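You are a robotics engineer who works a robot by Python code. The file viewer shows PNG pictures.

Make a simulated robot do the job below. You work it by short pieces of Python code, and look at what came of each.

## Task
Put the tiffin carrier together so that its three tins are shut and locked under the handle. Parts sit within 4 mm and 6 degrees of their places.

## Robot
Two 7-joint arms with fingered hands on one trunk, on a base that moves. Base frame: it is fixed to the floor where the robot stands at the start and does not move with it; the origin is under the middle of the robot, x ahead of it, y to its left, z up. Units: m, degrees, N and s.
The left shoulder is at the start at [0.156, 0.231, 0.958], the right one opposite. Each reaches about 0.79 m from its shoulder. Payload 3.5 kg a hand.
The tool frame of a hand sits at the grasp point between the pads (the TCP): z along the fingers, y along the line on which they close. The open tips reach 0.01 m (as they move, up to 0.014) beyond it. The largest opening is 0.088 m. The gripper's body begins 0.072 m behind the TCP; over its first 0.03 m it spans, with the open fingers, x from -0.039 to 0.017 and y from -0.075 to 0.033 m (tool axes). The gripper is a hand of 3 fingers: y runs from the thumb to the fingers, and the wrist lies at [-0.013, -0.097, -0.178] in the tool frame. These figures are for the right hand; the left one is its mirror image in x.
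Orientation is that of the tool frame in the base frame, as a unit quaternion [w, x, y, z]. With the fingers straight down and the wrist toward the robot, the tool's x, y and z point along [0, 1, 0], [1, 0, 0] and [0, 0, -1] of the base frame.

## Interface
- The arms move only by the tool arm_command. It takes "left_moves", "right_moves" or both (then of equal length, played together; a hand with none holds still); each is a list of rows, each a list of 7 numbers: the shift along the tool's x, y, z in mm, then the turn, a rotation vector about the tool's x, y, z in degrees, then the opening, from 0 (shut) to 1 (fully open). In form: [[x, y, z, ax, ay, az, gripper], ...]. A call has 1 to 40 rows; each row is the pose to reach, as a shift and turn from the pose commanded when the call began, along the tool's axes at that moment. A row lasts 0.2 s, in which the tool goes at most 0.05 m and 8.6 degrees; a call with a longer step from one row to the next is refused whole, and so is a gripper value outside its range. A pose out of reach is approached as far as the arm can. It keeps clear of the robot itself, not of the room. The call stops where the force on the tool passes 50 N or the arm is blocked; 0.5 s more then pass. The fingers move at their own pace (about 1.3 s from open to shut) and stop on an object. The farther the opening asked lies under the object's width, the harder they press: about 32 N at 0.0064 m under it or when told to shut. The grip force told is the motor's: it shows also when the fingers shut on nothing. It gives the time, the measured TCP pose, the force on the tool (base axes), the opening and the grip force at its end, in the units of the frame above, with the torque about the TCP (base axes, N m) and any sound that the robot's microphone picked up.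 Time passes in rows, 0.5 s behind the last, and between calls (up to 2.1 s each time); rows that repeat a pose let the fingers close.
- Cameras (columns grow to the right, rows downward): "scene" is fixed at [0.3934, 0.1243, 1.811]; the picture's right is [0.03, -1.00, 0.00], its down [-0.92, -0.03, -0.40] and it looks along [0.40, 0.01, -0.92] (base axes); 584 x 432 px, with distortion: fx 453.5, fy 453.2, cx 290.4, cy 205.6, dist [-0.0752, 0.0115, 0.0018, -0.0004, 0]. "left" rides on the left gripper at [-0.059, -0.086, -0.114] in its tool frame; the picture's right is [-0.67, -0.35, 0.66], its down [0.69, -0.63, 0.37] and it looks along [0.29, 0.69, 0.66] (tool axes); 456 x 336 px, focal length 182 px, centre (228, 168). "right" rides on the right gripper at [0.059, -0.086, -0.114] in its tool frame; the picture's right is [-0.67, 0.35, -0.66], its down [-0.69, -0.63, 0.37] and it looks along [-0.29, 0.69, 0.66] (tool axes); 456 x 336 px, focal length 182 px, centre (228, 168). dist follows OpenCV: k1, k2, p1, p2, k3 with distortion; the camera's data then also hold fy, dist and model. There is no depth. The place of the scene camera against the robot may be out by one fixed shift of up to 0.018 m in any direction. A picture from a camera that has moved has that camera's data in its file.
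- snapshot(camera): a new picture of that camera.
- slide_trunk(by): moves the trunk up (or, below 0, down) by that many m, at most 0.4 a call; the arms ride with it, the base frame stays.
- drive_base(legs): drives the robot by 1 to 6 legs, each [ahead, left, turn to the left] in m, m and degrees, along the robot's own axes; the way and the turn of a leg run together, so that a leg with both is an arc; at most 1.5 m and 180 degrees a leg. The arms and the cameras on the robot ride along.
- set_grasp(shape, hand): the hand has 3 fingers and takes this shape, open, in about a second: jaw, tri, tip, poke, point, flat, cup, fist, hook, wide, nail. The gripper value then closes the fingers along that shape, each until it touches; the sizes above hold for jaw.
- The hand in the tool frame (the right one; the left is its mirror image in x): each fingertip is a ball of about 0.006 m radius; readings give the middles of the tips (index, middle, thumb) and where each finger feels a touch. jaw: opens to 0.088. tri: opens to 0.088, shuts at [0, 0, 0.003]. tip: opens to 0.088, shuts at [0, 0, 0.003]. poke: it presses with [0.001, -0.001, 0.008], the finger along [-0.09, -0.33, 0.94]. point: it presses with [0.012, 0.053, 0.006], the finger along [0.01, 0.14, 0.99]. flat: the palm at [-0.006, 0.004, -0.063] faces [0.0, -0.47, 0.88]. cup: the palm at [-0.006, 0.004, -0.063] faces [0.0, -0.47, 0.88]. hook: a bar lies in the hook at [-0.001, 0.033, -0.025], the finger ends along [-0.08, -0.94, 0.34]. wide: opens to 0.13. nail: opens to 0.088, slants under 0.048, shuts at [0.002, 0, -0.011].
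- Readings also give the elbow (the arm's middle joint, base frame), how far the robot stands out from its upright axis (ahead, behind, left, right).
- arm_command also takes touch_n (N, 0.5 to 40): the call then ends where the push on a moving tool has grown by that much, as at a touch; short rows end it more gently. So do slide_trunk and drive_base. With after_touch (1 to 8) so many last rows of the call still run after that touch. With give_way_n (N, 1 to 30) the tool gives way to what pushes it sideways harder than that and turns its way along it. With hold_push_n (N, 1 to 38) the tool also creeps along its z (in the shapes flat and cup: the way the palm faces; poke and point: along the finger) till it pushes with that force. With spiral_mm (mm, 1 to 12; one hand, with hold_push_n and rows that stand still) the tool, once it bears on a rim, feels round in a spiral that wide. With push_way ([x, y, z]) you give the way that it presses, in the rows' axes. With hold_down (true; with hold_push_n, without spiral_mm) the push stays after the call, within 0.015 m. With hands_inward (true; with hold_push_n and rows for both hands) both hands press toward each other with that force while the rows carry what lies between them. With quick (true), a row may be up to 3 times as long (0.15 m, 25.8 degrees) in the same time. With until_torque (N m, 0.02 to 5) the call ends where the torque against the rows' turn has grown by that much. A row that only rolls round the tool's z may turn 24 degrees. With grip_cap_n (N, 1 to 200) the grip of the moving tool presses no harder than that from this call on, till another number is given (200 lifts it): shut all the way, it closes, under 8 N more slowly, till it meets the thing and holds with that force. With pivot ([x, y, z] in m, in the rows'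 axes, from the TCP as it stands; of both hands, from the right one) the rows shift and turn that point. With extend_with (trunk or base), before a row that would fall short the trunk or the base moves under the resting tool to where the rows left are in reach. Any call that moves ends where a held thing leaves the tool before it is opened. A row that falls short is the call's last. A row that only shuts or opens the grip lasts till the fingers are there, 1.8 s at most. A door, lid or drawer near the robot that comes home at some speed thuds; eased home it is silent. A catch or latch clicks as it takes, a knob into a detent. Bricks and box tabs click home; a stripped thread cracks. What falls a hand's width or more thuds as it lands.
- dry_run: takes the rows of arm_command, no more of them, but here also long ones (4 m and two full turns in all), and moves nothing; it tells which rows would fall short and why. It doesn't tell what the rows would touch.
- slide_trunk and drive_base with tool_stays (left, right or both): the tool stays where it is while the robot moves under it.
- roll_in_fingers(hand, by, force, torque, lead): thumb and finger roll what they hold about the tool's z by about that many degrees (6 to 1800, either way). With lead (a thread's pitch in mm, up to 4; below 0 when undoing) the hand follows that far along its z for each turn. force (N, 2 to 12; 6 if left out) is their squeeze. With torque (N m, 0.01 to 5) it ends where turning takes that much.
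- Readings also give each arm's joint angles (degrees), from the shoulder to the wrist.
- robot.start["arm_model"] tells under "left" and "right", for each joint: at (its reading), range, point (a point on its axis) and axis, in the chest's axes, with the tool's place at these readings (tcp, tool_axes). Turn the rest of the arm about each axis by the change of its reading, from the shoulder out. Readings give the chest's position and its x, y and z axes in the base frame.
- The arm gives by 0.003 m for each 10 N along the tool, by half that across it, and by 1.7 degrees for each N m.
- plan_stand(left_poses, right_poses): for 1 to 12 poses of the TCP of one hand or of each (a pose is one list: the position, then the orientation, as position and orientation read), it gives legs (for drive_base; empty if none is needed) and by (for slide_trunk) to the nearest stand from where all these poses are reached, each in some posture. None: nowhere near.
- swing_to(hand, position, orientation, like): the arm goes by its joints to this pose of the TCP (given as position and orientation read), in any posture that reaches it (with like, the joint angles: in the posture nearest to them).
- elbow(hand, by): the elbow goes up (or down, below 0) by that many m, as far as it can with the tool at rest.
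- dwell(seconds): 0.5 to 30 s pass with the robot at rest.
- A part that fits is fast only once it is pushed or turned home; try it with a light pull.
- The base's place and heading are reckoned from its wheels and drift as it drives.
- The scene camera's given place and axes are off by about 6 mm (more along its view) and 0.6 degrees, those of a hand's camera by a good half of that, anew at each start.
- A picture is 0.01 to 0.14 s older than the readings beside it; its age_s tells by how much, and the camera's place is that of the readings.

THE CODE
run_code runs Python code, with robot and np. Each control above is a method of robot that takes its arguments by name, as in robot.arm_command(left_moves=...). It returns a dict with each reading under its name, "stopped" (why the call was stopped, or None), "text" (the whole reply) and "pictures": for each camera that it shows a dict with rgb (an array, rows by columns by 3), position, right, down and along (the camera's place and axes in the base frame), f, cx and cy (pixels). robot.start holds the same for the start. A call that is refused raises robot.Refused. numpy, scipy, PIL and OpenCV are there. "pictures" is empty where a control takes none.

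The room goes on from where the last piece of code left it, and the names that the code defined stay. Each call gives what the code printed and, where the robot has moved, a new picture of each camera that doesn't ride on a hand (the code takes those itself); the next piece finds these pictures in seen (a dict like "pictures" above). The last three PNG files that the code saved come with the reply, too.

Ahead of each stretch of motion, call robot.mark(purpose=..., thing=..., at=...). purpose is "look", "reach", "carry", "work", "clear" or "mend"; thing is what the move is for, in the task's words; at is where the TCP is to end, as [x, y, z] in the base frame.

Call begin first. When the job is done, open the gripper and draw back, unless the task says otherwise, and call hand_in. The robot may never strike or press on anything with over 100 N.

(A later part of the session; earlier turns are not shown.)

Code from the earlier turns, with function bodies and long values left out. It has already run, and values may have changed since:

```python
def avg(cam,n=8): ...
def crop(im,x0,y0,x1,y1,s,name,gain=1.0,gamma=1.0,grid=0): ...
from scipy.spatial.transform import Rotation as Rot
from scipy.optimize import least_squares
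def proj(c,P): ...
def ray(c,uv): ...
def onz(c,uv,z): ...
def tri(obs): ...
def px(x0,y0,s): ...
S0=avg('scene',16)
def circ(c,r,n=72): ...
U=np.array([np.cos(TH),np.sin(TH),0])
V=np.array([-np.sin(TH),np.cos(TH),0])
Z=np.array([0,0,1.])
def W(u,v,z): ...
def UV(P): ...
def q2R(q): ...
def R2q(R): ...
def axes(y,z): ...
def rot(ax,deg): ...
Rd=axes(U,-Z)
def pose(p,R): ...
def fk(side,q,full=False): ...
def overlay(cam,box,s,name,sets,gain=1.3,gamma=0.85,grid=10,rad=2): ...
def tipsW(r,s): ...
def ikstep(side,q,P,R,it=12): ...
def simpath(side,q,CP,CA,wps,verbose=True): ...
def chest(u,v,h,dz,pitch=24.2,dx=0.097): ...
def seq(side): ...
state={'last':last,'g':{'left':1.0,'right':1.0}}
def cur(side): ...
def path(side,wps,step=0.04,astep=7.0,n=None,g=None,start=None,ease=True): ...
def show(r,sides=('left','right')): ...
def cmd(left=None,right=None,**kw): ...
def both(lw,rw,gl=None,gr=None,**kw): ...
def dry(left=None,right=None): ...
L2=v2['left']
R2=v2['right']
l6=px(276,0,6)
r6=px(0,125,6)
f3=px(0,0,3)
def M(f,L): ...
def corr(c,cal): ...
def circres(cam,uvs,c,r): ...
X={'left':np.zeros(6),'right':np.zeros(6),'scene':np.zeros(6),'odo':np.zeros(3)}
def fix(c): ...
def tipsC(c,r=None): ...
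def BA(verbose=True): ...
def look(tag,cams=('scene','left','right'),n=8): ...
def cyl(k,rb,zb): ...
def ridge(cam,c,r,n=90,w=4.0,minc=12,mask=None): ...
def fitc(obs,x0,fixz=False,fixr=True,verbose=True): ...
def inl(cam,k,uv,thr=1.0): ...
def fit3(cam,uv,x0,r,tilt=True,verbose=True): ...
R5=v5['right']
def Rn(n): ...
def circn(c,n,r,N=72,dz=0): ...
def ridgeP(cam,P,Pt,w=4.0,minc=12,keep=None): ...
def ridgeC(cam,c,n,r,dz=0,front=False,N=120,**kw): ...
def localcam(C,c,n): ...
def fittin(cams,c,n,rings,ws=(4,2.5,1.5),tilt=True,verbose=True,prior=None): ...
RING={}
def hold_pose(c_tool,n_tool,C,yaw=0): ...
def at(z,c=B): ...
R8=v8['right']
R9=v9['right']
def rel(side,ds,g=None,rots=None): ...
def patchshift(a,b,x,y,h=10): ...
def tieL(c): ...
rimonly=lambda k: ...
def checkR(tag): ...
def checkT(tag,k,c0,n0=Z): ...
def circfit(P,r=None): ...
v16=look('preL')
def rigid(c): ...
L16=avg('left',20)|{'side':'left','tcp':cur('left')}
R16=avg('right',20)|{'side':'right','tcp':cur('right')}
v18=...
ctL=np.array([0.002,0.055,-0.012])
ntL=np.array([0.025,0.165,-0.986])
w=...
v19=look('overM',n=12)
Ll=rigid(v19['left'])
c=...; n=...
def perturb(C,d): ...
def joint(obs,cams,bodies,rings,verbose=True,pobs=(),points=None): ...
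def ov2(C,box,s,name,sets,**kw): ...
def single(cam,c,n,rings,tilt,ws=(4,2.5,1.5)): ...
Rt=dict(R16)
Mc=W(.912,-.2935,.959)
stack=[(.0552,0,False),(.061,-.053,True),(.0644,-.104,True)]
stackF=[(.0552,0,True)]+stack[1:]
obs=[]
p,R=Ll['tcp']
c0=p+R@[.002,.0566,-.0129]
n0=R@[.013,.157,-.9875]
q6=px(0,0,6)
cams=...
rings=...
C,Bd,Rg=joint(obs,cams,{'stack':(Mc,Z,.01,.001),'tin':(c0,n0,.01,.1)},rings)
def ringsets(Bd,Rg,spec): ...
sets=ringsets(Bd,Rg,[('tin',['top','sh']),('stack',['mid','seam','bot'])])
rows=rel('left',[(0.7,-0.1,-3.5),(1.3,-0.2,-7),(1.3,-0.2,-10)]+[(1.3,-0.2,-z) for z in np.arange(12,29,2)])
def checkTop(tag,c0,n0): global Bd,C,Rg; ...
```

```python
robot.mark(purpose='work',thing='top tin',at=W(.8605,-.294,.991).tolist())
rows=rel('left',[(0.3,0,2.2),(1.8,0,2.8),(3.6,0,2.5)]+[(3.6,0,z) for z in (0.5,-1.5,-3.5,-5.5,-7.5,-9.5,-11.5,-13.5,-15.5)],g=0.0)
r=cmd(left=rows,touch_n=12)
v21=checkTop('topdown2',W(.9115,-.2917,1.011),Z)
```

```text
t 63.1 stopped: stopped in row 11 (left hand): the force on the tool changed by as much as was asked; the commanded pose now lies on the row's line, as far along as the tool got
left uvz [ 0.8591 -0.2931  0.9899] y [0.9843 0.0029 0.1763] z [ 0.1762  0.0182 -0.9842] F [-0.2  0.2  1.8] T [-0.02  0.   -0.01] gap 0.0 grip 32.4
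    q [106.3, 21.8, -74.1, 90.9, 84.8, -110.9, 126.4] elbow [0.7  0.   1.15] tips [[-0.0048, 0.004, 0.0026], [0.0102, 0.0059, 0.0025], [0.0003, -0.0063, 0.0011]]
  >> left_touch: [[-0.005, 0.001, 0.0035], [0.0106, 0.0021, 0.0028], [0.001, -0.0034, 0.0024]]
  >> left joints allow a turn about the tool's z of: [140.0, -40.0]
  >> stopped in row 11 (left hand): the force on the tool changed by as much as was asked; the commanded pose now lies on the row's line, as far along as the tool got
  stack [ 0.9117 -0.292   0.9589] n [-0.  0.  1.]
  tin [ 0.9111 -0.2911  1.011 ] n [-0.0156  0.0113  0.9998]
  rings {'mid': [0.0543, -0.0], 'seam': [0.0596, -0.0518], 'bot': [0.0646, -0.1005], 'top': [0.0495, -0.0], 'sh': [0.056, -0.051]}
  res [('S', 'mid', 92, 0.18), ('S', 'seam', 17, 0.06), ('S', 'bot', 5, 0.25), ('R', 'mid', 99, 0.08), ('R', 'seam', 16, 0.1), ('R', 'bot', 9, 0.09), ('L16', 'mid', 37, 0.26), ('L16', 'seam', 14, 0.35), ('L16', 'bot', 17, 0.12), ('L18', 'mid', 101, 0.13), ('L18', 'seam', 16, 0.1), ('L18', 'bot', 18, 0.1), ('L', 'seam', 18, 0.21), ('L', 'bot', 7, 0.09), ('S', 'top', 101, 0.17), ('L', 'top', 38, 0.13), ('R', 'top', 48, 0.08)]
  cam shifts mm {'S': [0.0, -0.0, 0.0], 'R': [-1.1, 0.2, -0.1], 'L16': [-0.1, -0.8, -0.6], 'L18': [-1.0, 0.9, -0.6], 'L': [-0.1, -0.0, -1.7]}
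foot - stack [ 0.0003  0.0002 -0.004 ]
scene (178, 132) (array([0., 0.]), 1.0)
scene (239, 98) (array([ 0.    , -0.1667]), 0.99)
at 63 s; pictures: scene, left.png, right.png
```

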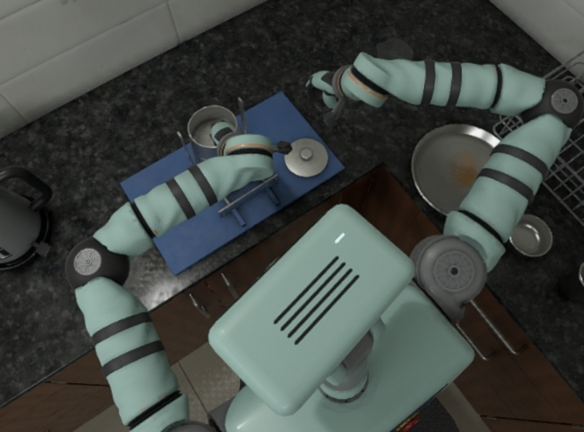

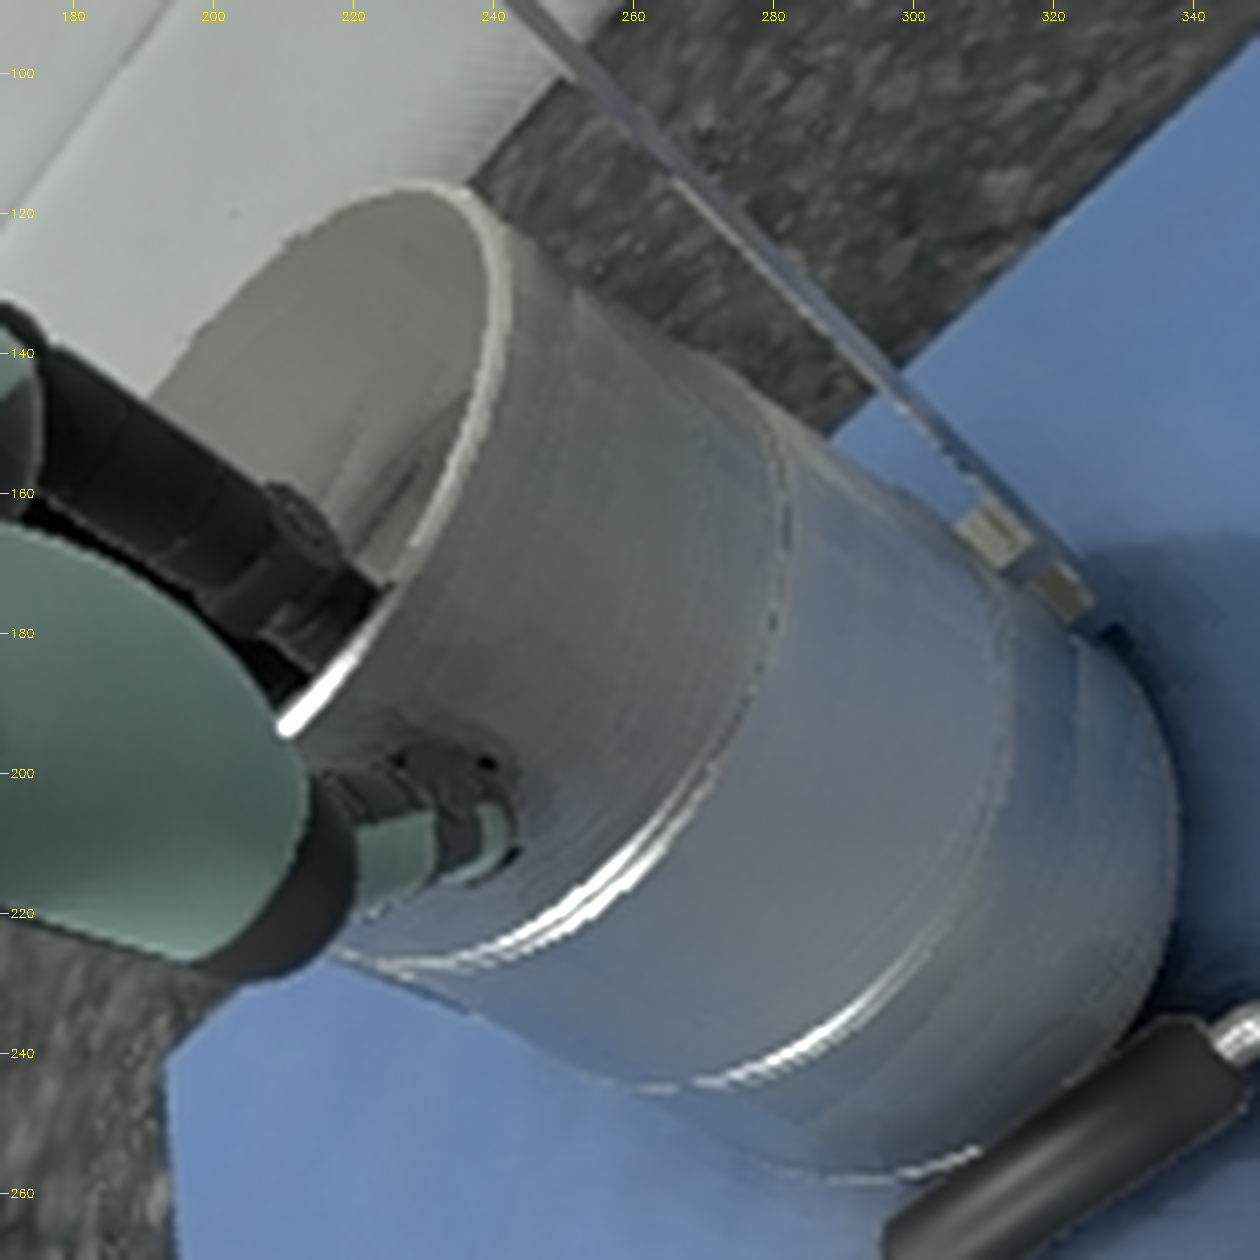

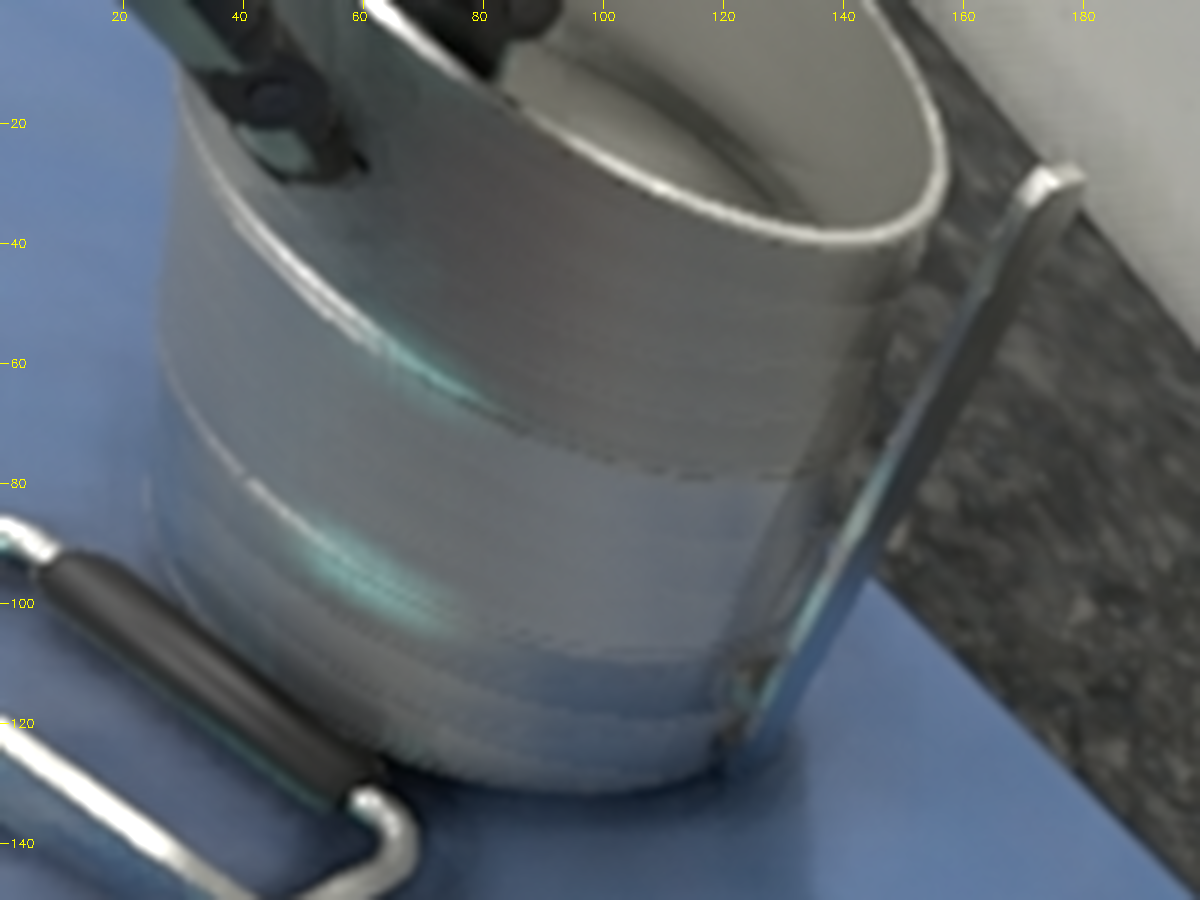

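```python
# handle geometry from earlier close views
k6=px(225,0,6);k7=px(0,0,7);k20=px(298,118,20);g5=px(60,60,5);g6=px(100,60,6);m6=px(130,50,6);n6=px(130,70,6)
CL16=C['L16'];CR16=C['R'];CL18=C['L18'];CR8=corr(R8,X);CR9=corr(R9,X);CL2=corr(L2,X);CS=corr(S0,X);CR5=corr(R5,X);s14=px(205,160,14)
H={'plateL top':[(CL16,k20(228,640)),(CL2,l6(638,1126)),(CL18,m6(1190,800)),(CS,s14(188,724))],
'plateR top':[(CR16,k7(476,1189)),(CR5,f3(120,748)),(CS,s14(1012,200)),(corr(R2,X),r6(46,1030))],
'plateL bottom(under)':[(CL16,k20(455,885)),(CL2,l6(657,1160))],
'gripL end':[(CL16,k6(605,648)),(CL2,l6(672,920)),(CR16,k7(65,660)),(CR8,g5(215,920)),(CR9,g6(200,975)),(CS,s14(332,432))],
'gripR end':[(CL16,k6(893,378)),(CL2,l6(912,745)),(CR16,k7(425,920)),(CR8,g5(385,1018)),(CR9,g6(480,1168)),(CS,s14(652,226))],
'cornerL':[(CL16,k6(560,720)),(CL2,l6(640,975)),(CR8,g5(165,903)),(CR9,g6(115,942)),(CS,s14(270,490))],
'cornerR':[(CL16,k6(1000,305)),(CL2,l6(995,707)),(CR16,k7(476,985)),(CR8,g5(413,1060)),(CR9,g6(533,1235)),(CS,s14(722,205))],
'slotL low(under)':[(CL16,k20(562,735)),(CL2,l6(696,1138)),(CL18,m6(1270,822))],
'slotR low':[(CR16,k7(398,1218)),(CR5,f3(62,750))]}
for k,o in H.items(): P,e=tri(o);print(k,UV(P),e)
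for nm,cam,uv in (('legL',CL16,k6(600,760)),('legL',CL2,l6(700,1025)),('legL',CR8,g5(90,965)),('legR',CR16,k7(390,1048)),('legR',CR8,g5(385,1125)),('legR',CL16,k6(1090,312))):
    print(nm,UV(onz(cam,uv,.859)))
```

```text
plateL top [ 0.7995 -0.2148  0.8776] [[0.3, -0.1], [-0.1, 0.2], [-0.3, -0.3], [0.0, 0.1]]
plateR top [ 0.8034 -0.3741  0.8743] [[1.2, 0.6], [-2.7, -1.3], [0.1, -0.1], [-0.3, 0.2]]
plateL bottom(under) [ 0.7991 -0.2162  0.8444] [[0.4, -0.6], [-0.3, 0.4]]
gripL end [ 0.8374 -0.2629  0.8619] [[0.3, -0.4], [0.7, 0.3], [1.9, -0.4], [-1.2, -0.4], [-0.6, 0.6], [0.2, -0.2]]
gripR end [ 0.8397 -0.325   0.8597] [[-1.0, -0.1], [-1.8, -0.4], [-0.1, 0.4], [-0.0, 1.3], [-0.0, 1.0], [-0.3, 0.3]]
cornerL [ 0.8364 -0.2496  0.8556] [[0.8, -0.3], [-0.7, -1.0], [-0.9, -0.7], [-0.7, 0.7], [0.3, 0.2]]
cornerR [ 0.8347 -0.339   0.8613] [[-2.4, 0.4], [-2.1, -0.4], [-1.1, 0.2], [0.0, 0.6], [-0.5, 0.8], [0.9, -0.1]]
slotL low(under) [ 0.7953 -0.224   0.8557] [[0.1, -0.0], [-0.2, 0.5], [0.1, -0.5]]
slotR low [ 0.7984 -0.3656  0.8541] [[1.1, 0.3], [-2.2, -0.1]]
legL [ 0.821  -0.2459  0.859 ]
legL [ 0.815 -0.246  0.859]
legL [ 0.8148 -0.2479  0.859 ]
legR [ 0.8183 -0.3411  0.859 ]
legR [ 0.8185 -0.3425  0.859 ]
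legR [ 0.8212 -0.3432  0.859 ]
at 63 s; pictures: none, as the robot has not moved
```

```python
def hframe(theta,yaw=0):
    """columns: a (along plate, left), w, h (toward grip); theta=0 upright, 97 lying"""
    h=np.sin(np.radians(theta))*U+np.cos(np.radians(theta))*Z
    A=np.stack([V,np.cross(h,V),h],1);return rot(Z,yaw)@A
Hl=hframe(97,1.4);Ol=W(.8002,-.2945,.8625)
print(UV(Hl.T))
def leftgrasp(rho):
    c,s=np.cos(np.radians(rho)),np.sin(np.radians(rho))
    G=axes([0,0,1],[-s,-c,0]);return np.array([0.0645,0.0015,0])-G@[0,0,0.003],G
CP=np.array(state['last']['chest position']);CA=np.array(state['last']['chest axes']).T
print(UV(CP))
for rho in (25,35):
    gp,G=leftgrasp(rho)
    pk=(Ol+Hl@gp,Hl@G);print('pick',UV(pk[0]),UV(pk[1].T))
    for th,yaw,O in ((30,0,W(.78,-.28,1.04)),(40,0,W(.77,-.28,1.04)),(30,-15,W(.77,-.28,1.06))):
        Hh=hframe(th,yaw);print(rho,th,yaw)
        simpath('left',state['last']['left_joint angles'],CP,CA,[('hover',pk[0]-0.06*pk[1][:,2],pk[1]),('pick',*pk),('lift',pk[0]+W(-.02,0,.06),pk[1]),('ho',O+Hh@gp,Hh@G)])
        print('     wrist',UV(O+Hh@gp+Hh@G@[.013,-.097,-.178]))
for th in (30,40):
    simpath('right',state['last']['right_joint angles'],CP,CA,[('lid',W(.81,-.46,.868),Rd),('lidset',W(.911,-.292,1.03),Rd),('pre',W(.80,-.28,1.14),Rd),('ho',W(.80,-.28,1.075),Rd),('set',W(.911,-.292,1.075),rot(V,-th)@Rd)])
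```

```text
[[-0.0244  0.9997  0.    ]
 [ 0.1218  0.003   0.9925]
 [ 0.9922  0.0243 -0.1219]]
[ 0.3476 -0.2036  1.1062]
pick [ 0.7991 -0.2287  0.8667] [[-0.0736  0.9048 -0.4195]
 [ 0.9922  0.0243 -0.1219]
 [-0.1001 -0.4252 -0.8996]]
25 30 0
  hover    err 0mm 0.0deg q [ 81  47 -64 117  77 -86 125] elbow [0.67 0.16 1.07]
  pick     err 0mm 0.0deg q [ 76  40 -68 113  67 -84 126] elbow [0.67 0.14 1.03]
  lift     err 0mm 0.0deg q [ 82  42 -64 120  78 -92 133] elbow [0.68 0.14 1.07]
  ho       err 0mm 0.0deg q [  76   42  -75  139    8 -110  134] elbow [0.67 0.15 1.03]
     wrist [ 0.5929 -0.1272  1.036 ]
25 40 0
  hover    err 0mm 0.0deg q [ 81  47 -64 117  77 -86 125] elbow [0.67 0.16 1.07]
  pick     err 0mm 0.0deg q [ 76  40 -68 113  67 -84 126] elbow [0.67 0.14 1.03]
  lift     err 0mm 0.0deg q [ 82  42 -64 120  78 -92 133] elbow [0.68 0.14 1.07]
  ho       err 0mm 0.0deg q [  78   41  -70  142   26 -115  137] elbow [0.67 0.14 1.04]
     wrist [ 0.585  -0.1272  1.0686]
25 30 -15
  hover    err 0mm 0.0deg q [ 81  47 -64 117  77 -86 125] elbow [0.67 0.16 1.07]
  pick     err 0mm 0.0deg q [ 76  40 -68 113  67 -84 126] elbow [0.67 0.14 1.03]
  lift     err 0mm 0.0deg q [ 82  42 -64 120  78 -92 133] elbow [0.68 0.14 1.07]
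  ho       err 0mm 0.0deg q [ 70  52 -64 139  -1 -73 120] elbow [0.64 0.2  1.03]
     wrist [ 0.6288 -0.084   1.056 ]
pick [ 0.7991 -0.2283  0.8664] [[-0.0899  0.8172 -0.5693]
 [ 0.9922  0.0243 -0.1219]
 [-0.0858 -0.5758 -0.813 ]]
35 30 0
  hover    err 0mm 0.0deg q [ 73  51 -60 120  69 -74 123] elbow [0.65 0.19 1.04]
  pick     err 0mm 0.0deg q [ 69  42 -63 116  59 -75 125] elbow [0.65 0.16 1.  ]
  lift     err 0mm 0.0deg q [ 74  45 -60 123  69 -84 131] elbow [0.66 0.16 1.03]
  ho       err 0mm 0.0deg q [ 64  45 -66 139  -6 -85 125] elbow [0.64 0.18 0.99]
     wrist [ 0.6083 -0.101   1.0272]
35 40 0
  hover    err 0mm 0.0deg q [ 73  51 -60 120  69 -74 123] elbow [0.65 0.19 1.04]
  pick     err 0mm 0.0deg q [ 69  42 -63 116  59 -75 125] elbow [0.65 0.16 1.  ]
  lift     err 0mm 0.0deg q [ 74  45 -60 123  69 -84 131] elbow [0.66 0.16 1.03]
  ho       err 0mm 0.0deg q [ 66  45 -62 142  12 -92 126] elbow [0.64 0.18 1.  ]
     wrist [ 0.5986 -0.101   1.0572]
35 30 -15
  hover    err 0mm 0.0deg q [ 73  51 -60 120  69 -74 123] elbow [0.65 0.19 1.04]
  pick     err 0mm 0.0deg q [ 69  42 -63 116  59 -75 125] elbow [0.65 0.16 1.  ]
  lift     err 0mm 0.0deg q [ 74  45 -60 123  69 -84 131] elbow [0.66 0.16 1.03]
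  ho       err 0mm 0.0deg q [ 57  51 -51 136  -7 -50 111] elbow [0.61 0.21 0.99]
     wrist [ 0.6504 -0.0627  1.0472]
  lid      err 0mm 0.0deg q [  94   84  -98  127 -152   63 -113] elbow [ 0.57 -0.69  1.17]
  lidset   err 0mm 0.0deg q [ 119   54  -94   96 -125   79 -129] elbow [ 0.66 -0.55  1.24]
  pre      err 0mm 0.0deg q [ 137   61  -91  111 -116   94 -129] elbow [ 0.61 -0.56  1.31]
  ho       err 0mm 0.0deg q [ 131   61  -93  118 -122   89 -119] elbow [ 0.62 -0.57  1.29]
  set      err 0mm 0.0deg q [ 128   58 -105  116 -161   80  -98] elbow [ 0.64 -0.56  1.28]
  lid      err 0mm 0.0deg q [  94   84  -98  127 -152   63 -113] elbow [ 0.57 -0.69  1.17]
  lidset   err 0mm 0.0deg q [ 119   54  -94   96 -125   79 -129] elbow [ 0.66 -0.55  1.24]
  pre      err 0mm 0.0deg q [ 137   61  -91  111 -116   94 -129] elbow [ 0.61 -0.56  1.31]
  ho       err 0mm 0.0deg q [ 131   61  -93  118 -122   89 -119] elbow [ 0.62 -0.57  1.29]
  set      err 3mm 1.2deg q [ 157   33 -147  118 -164   63  -48] elbow [ 0.58 -0.42  1.37]
at 63 s; pictures: none, as the robot has not moved
```

```python
robot.mark(purpose='clear',thing='top tin',at=W(.80,-.19,.93).tolist())
cmd(left=[[0,0,0,0,0,0,0.25]])
gp,G=leftgrasp(30);pk=(Ol+Hl@gp,Hl@G);hov=(pk[0]-0.07*pk[1][:,2],pk[1]);print(UV(hov[0]))
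p,R=cur('left')
lw=[(p+W(-.004,0,.038),R),(W(.81,-.265,1.04),Rd),(W(.792,-.185,.975),pk[1]),hov]
rw=[(W(.8103,-.4598,.96),Rd),(W(.8103,-.4598,.905),Rd)]
l,r_=both(lw,rw,gl=0.25,gr=0.55,step=0.03)
dry(l,r_)
robot.mark(purpose='reach',thing='lid (right hand), handle (left hand)',at=W(.8103,-.4598,.905).tolist())
cmd(l,r_)
v22=look('prelid',n=12);R22=rigid(v22['right']);L22=rigid(v22['left'])
sets=[circ(X['lid'][:3],X['lid'][3]),circ(X['knob'][:3],X['knob'][3],30),circ(W(.9115,-.292,1.010),.0495),circ(W(.9115,-.292,.959),.056)]
overlay(corr(R22,X),(0,0,456,336),3,'right.png',sets,1.0,1.0,20,rad=1)
overlay(corr(L22,X),(0,0,456,336),3,'left.png',sets,1.3,0.8,20,rad=1)
overlay(corr(v22['scene'],X),(165,85,265,195),9,'a.png',sets,1.3,0.8,20,rad=1)
```

```text
t 64.5 stopped: None
left uvz [ 0.8599 -0.2943  0.9896] y [0.986  0.0025 0.1666] z [ 0.1665  0.0244 -0.9857] F [ 0.6  0.3 -0.1] T [ 0.02 -0.02  0.  ] gap 0.0201 grip 0.0
    q [106.4, 21.6, -74.1, 90.5, 85.3, -111.1, 126.1] elbow [0.7  0.   1.16] tips [[-0.005, 0.0171, 0.0033], [0.0095, 0.0174, 0.0033], [0.0008, -0.0181, 0.0026]]
  >> left_mean force: [0.1, 0.06, 1.28]
  >> right_mean force: [-0.08, -0.08, 0.13]
  >> left joints allow a turn about the tool's z of: [140.0, -40.0]
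[ 0.8056 -0.1933  0.9267]
every row is in reach
left fingertips at the last pose, as now bent (base frame): [[0.781, 0.328, 0.924], [0.773, 0.337, 0.917], [0.751, 0.31, 0.926]]
right fingertips at the last pose, as now bent (base frame): [[0.948, 0.132, 0.9], [0.957, 0.12, 0.9], [0.898, 0.089, 0.901]]
t 67.9 stopped: None
left uvz [ 0.8073 -0.1936  0.9256] y [ 0.9926  0.0191 -0.1199] z [-0.094  -0.5041 -0.8585] F [ 0.2 -0.2 -0.2] T [ 0.   -0.01 -0.01] gap 0.0203 grip 0.0
    q [73.8, 47.9, -56.8, 119.3, 74.8, -84.6, 122.1] elbow [0.66 0.18 1.04] tips [[-0.0048, 0.0169, 0.0044], [0.0095, 0.0174, 0.0033], [0.0008, -0.0181, 0.0026]]
right uvz [ 0.8098 -0.4591  0.9043] y [ 1.      0.001  -0.0009] z [-0.0009 -0.0027 -1.    ] F [ 0.4 -0.  -0.3] T [-0.02  0.02  0.05] gap 0.0481 grip 0.1
    q [96.6, 87.4, -94.8, 129.1, -145.6, 66.3, -118.6] elbow [ 0.55 -0.69  1.18] tips [[0.0051, 0.0307, 0.0039], [-0.0088, 0.03, 0.0045], [-0.0003, -0.0309, 0.0022]]
  >> left joints allow a turn about the tool's z of: [50.0, -90.0]
  >> right joints allow a turn about the tool's z of: [340.0, -30.0]
at 68 s; pictures: scene, right.png, left.png, a.png
```

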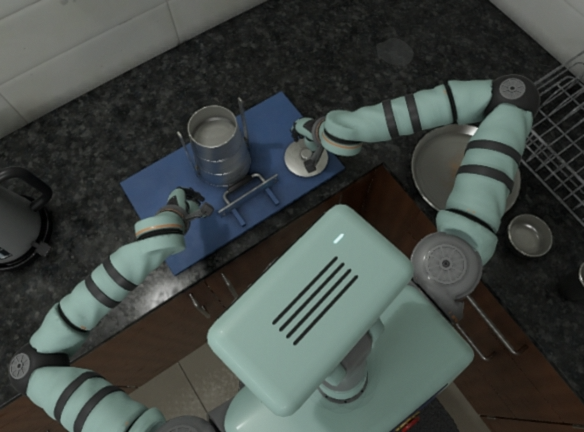

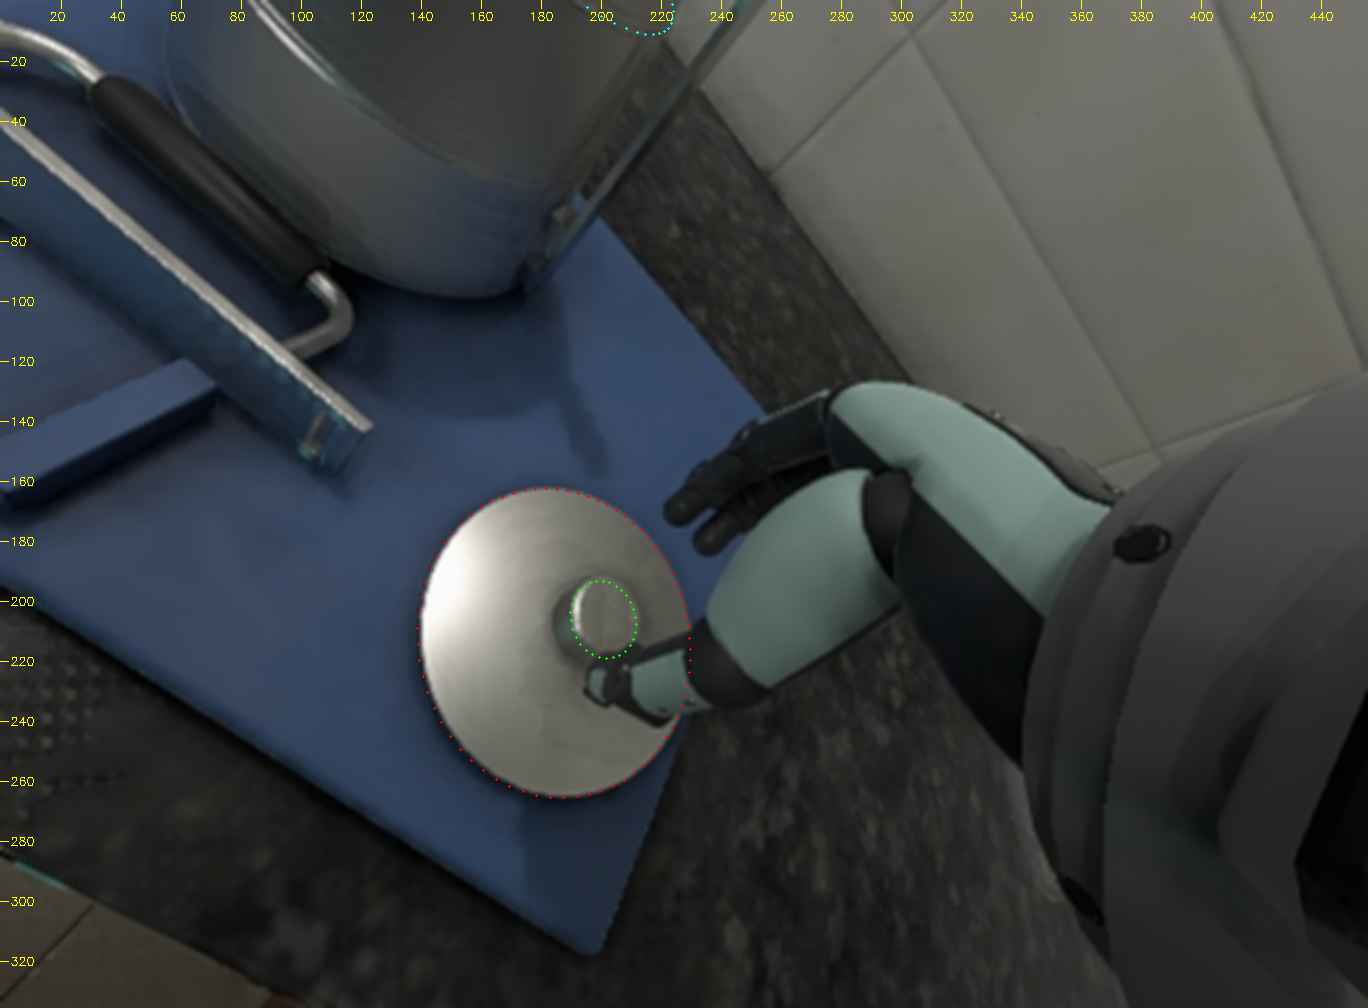

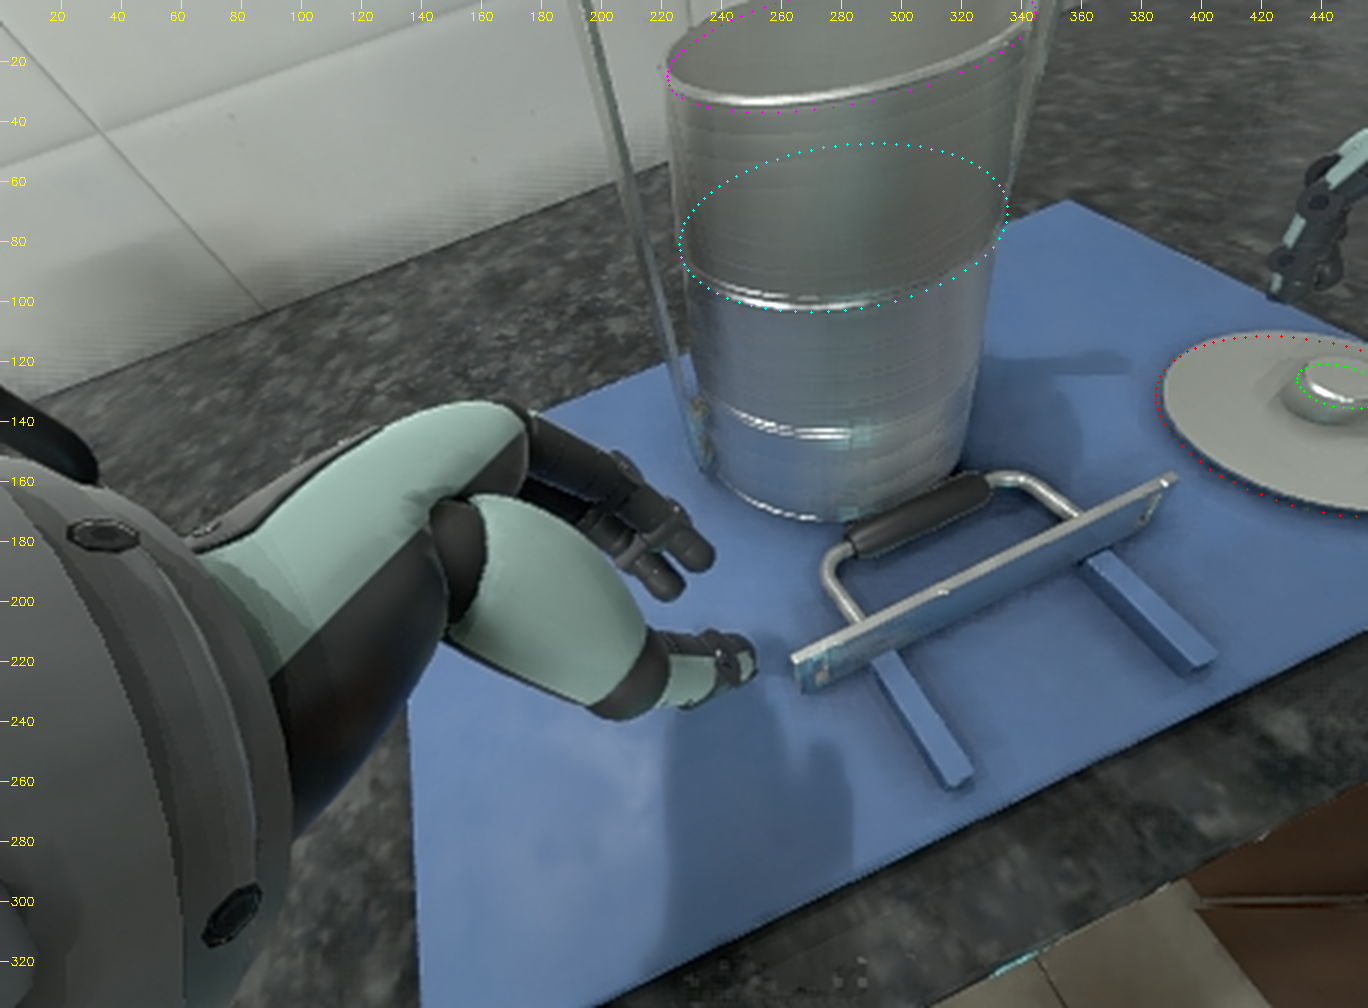

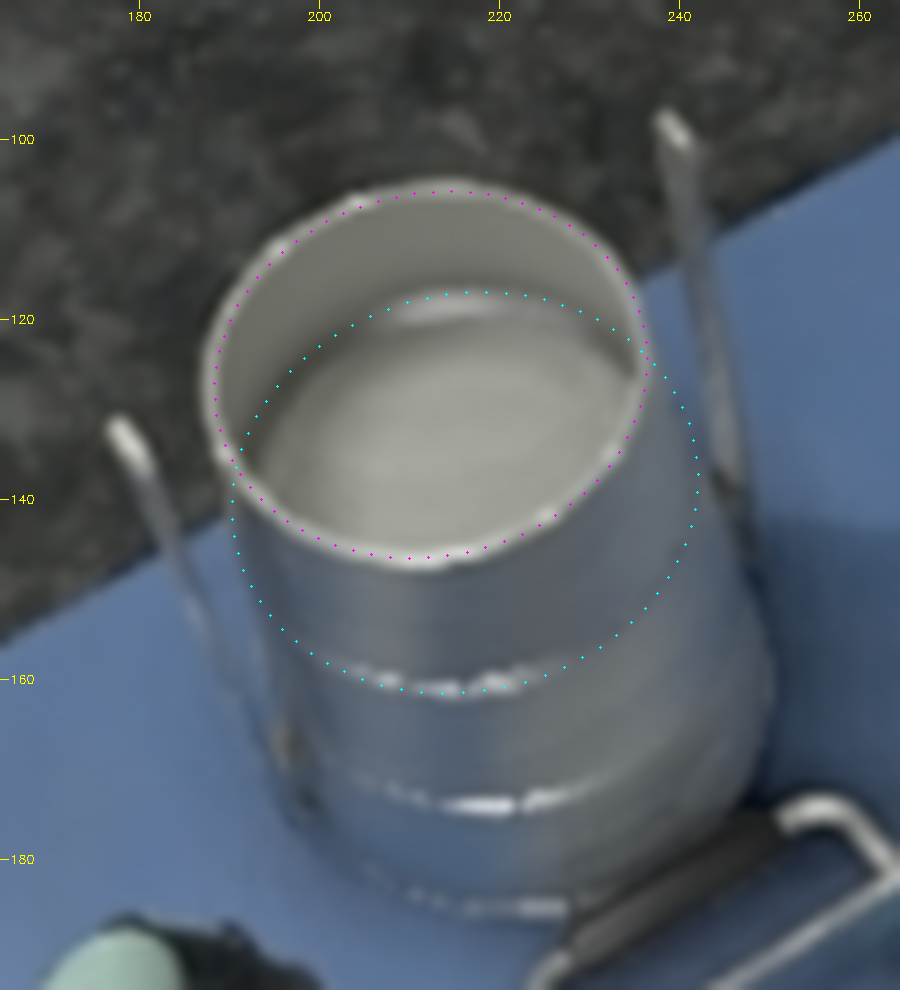

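```python
o=[x for x in obs if x[1]=='stack' and x[0]!='L']
for g,uv in zip(('seam2','seam','bot'),single(L22,Mc,Z,[(.0555,0,True)]+stack[1:],False)):
    if len(uv)>3: o.append(('L','stack',g,uv))
c0=W(.9115,-.2917,1.011)
for k,cam in (('S',v22['scene']),('L',L22)):
    o.append((k,'tin','top',single(cam,c0,Z,rimonly('tinL'),True)[0]))
cc=dict(cams);cc['L']=(L22,.0015,.004);rg=dict(rings);rg['seam2']=(.0555,0,.001,.0015)
C22,Bd,Rg=joint(o,cc,{'stack':(Mc,Z,.01,.001),'tin':(c0,Z,.01,.1)},rg)
crop(L22['rgb'],185,0,360,180,7,'left.png',1.4,0.9,20)
crop(R22['rgb'],130,150,250,275,9,'right.png',1.4,0.9,10)
crop(L22['rgb'],376,80,456,180,10,'a.png',1.3,0.9,10);
```

```text
stack [ 0.912  -0.2922  0.9583] n [-0.  0.  1.]
  tin [ 0.9115 -0.291   1.0115] n [-0.0073  0.0043  1.    ]
  rings {'mid': [0.0544, -0.0], 'seam': [0.0594, -0.0521], 'bot': [0.0645, -0.1012], 'top': [0.0492, 0.0], 'sh': [0.056, -0.051], 'seam2': [0.055, -0.0006]}
  res [('S', 'mid', 92, 0.18), ('S', 'seam', 17, 0.06), ('S', 'bot', 5, 0.3), ('R', 'mid', 99, 0.09), ('R', 'seam', 16, 0.08), ('R', 'bot', 9, 0.09), ('L16', 'mid', 37, 0.26), ('L16', 'seam', 14, 0.35), ('L16', 'bot', 17, 0.13), ('L18', 'mid', 101, 0.13), ('L18', 'seam', 16, 0.1), ('L18', 'bot', 18, 0.09), ('L', 'seam2', 19, 0.18), ('L', 'seam', 15, 0.16), ('L', 'bot', 14, 0.14), ('S', 'top', 110, 0.14), ('L', 'top', 43, 0.14)]
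  cam shifts mm {'S': [0.0, -0.0, 0.0], 'R': [-1.1, -0.0, -0.4], 'L16': [-0.3, -0.7, -0.9], 'L18': [-1.0, 0.8, -0.8], 'L': [-0.3, 0.3, -1.3]}
at 68 s; pictures: left.png, right.png, a.png
```

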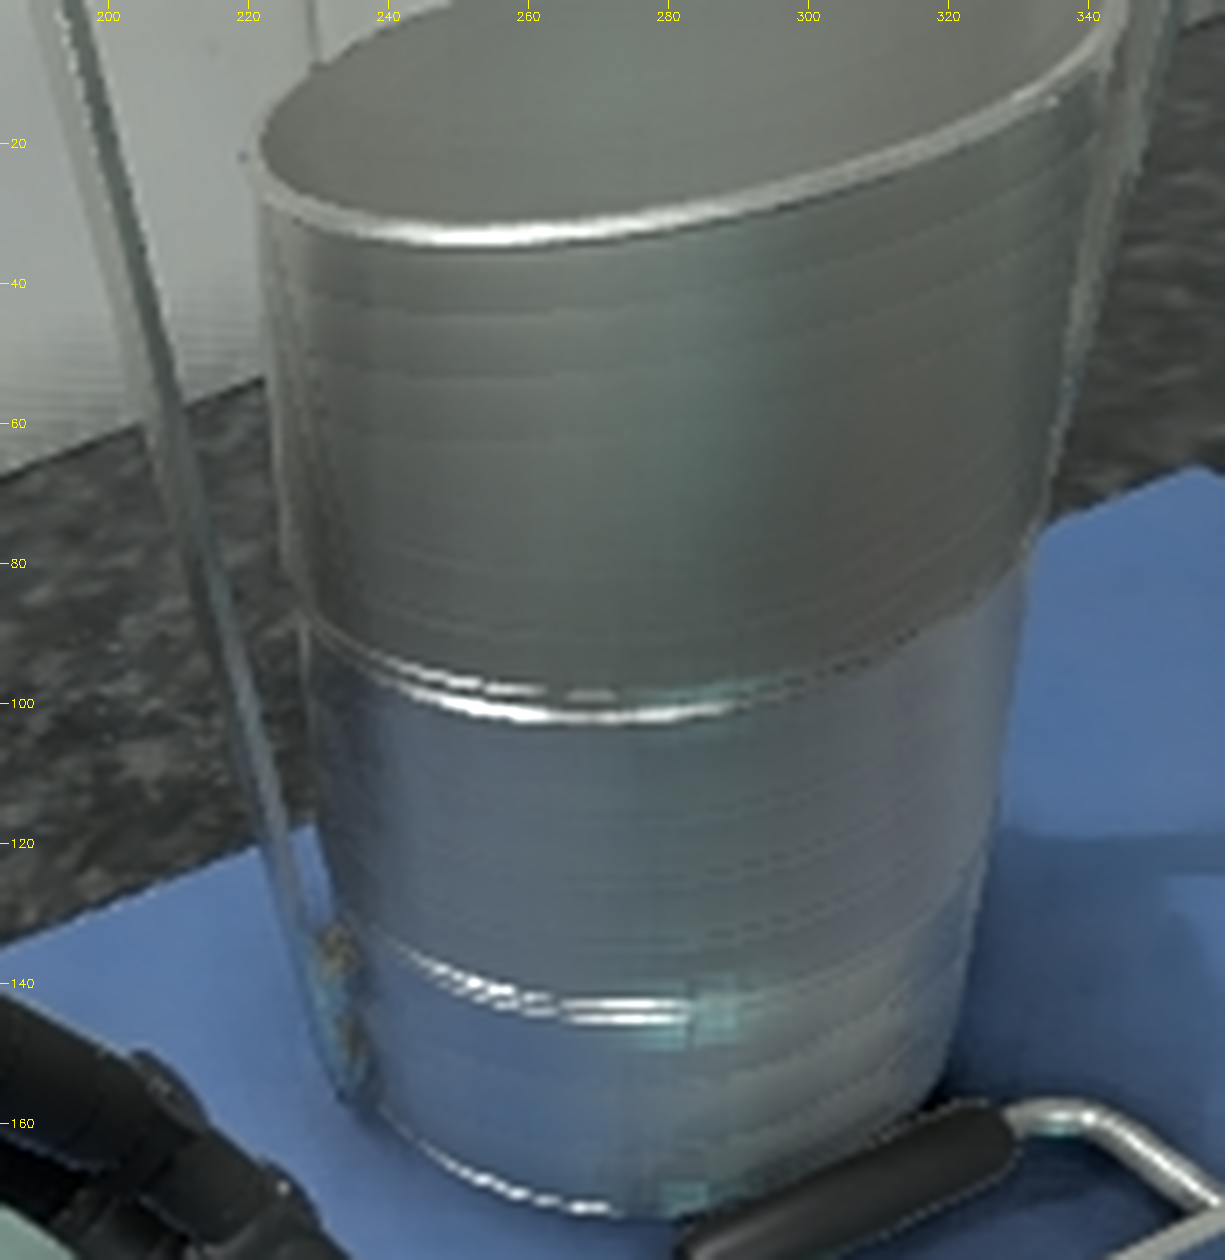

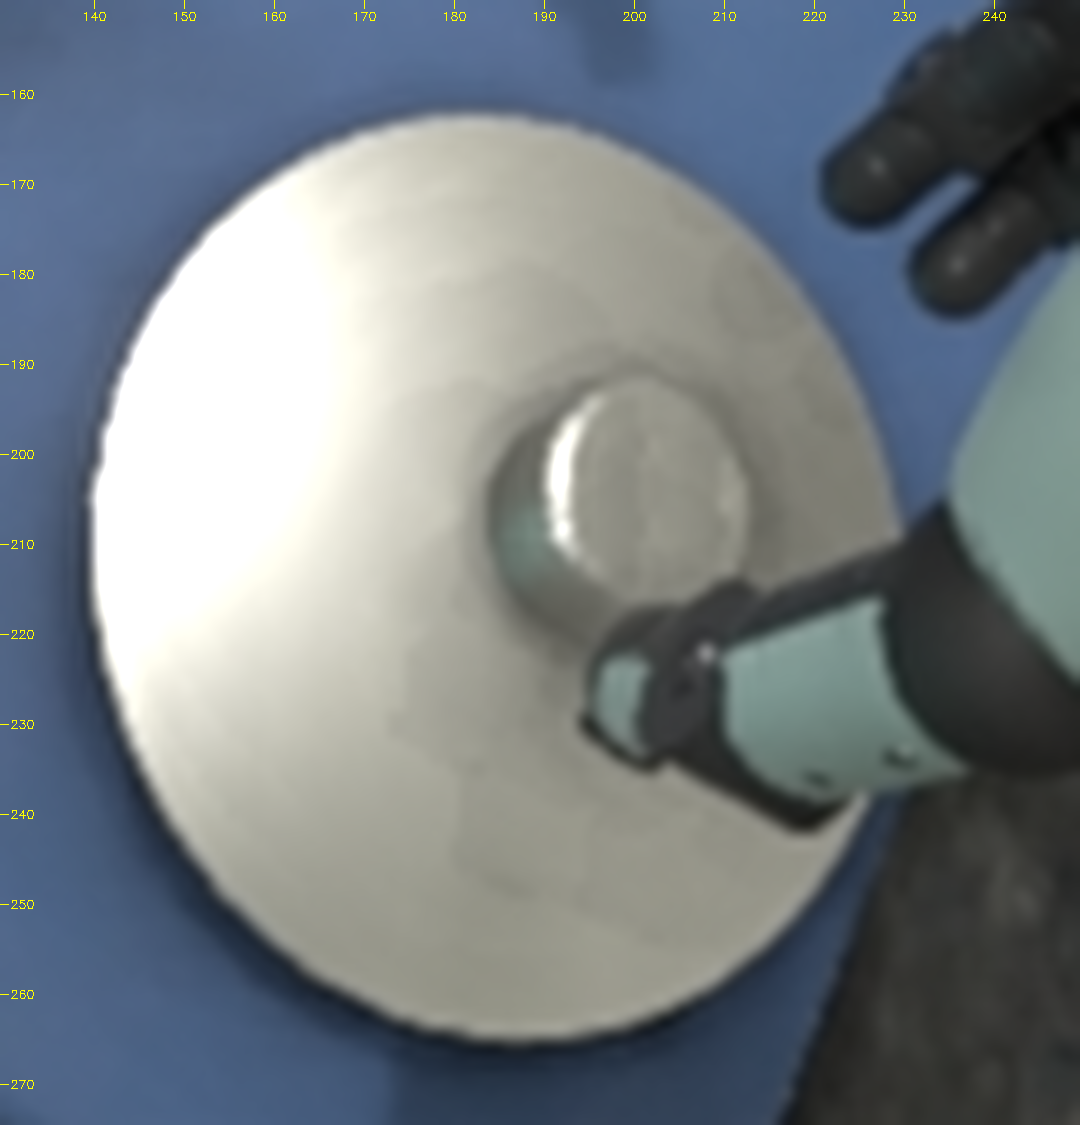

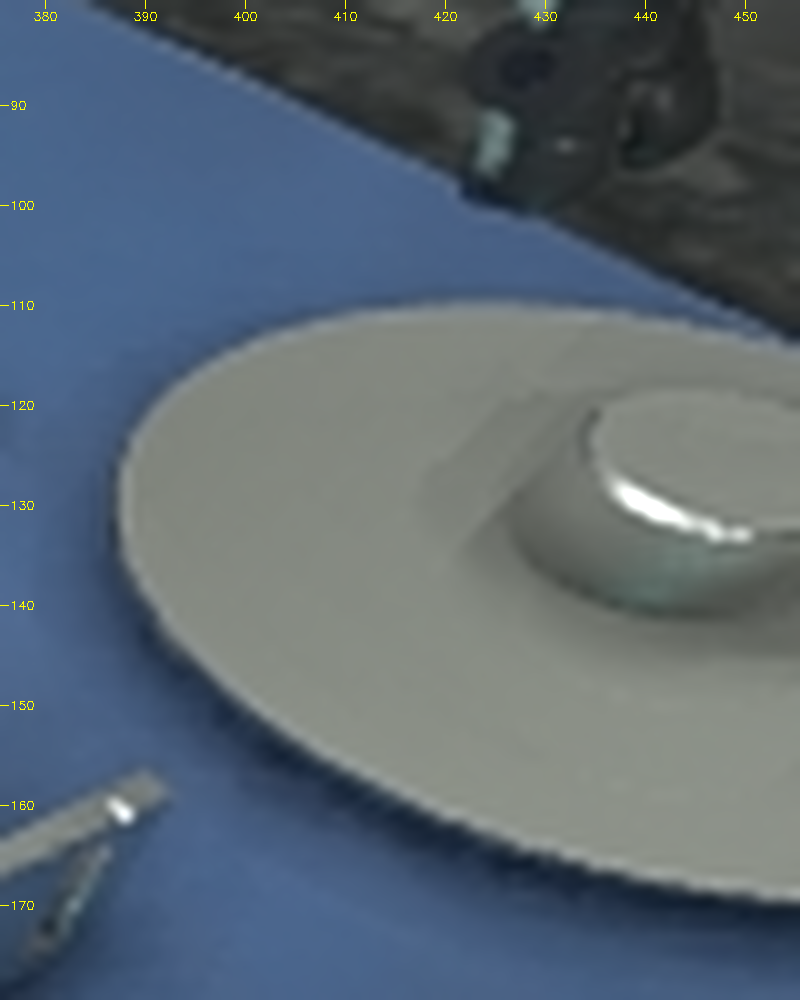

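```python
robot.mark(purpose='reach',thing='lid',at=W(.8105,-.4595,.870).tolist())
p,R=cur('right');d=(W(.8108,-.4597,0)-p*[1,1,0])*1000;d=UV(d)
rows=rel('right',[(d[0],d[1],-z) for z in (6,13,20,26,30,32,34,36,38)],g=[.5,.46,.43,.42,.42,.42,.42,.42,.42])
r=cmd(right=rows,touch_n=2.5)
r=cmd(right=[[0,0,-0.5,0,0,0,.3],[0,0,-0.5,0,0,0,0.0]],grip_cap_n=25)
v23=look('lidgrasp',('right','left'))
crop(v23['right']['rgb'],130,110,290,280,7,'right.png',1.2,0.9,10)
crop(v23['left']['rgb'],376,70,456,180,9,'a.png',1.3,0.9,10);
```

```text
t 70.3 stopped: stopped in row 8 (right hand): the force on the tool changed by as much as was asked; the commanded pose now lies on the row's line, as far along as the tool got
right uvz [ 0.8116 -0.4606  0.8727] y [ 1.      0.001  -0.0009] z [-0.0009 -0.0027 -1.    ] F [-0.2 -0.6  0.3] T [ 0.01 -0.01  0.01] gap 0.0375 grip 0.1
    q [92.6, 84.6, -96.9, 127.4, -151.6, 63.9, -113.6] elbow [ 0.57 -0.69  1.17] tips [[0.0052, 0.0239, 0.0034], [-0.0092, 0.0252, 0.0029], [0.0006, -0.025, 0.0017]]
  >> right joints allow a turn about the tool's z of: [340.0, -40.0]
  >> stopped in row 8 (right hand): the force on the tool changed by as much as was asked; the commanded pose now lies on the row's line, as far along as the tool got
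t 71.8 stopped: None
right uvz [ 0.8113 -0.4602  0.8731] y [ 1.      0.001  -0.0009] z [-0.0009 -0.0027 -1.    ] F [ 0.8 -0.3 -0.5] T [ 0.    0.   -0.02] gap 0.0217 grip 18.8
    q [92.5, 84.8, -96.9, 127.7, -151.7, 63.9, -113.6] elbow [ 0.56 -0.69  1.17] tips [[0.0063, 0.0165, 0.0037], [-0.0091, 0.0161, 0.0034], [0.0007, -0.0156, 0.0022]]
  >> right_touch: [[0.0053, 0.0126, 0.0025], [-0.0066, 0.0129, 0.003], [0.0001, -0.0104, 0.0021]]
  >> right joints allow a turn about the tool's z of: [340.0, -40.0]
at 72 s; pictures: scene, right.png, a.png
```

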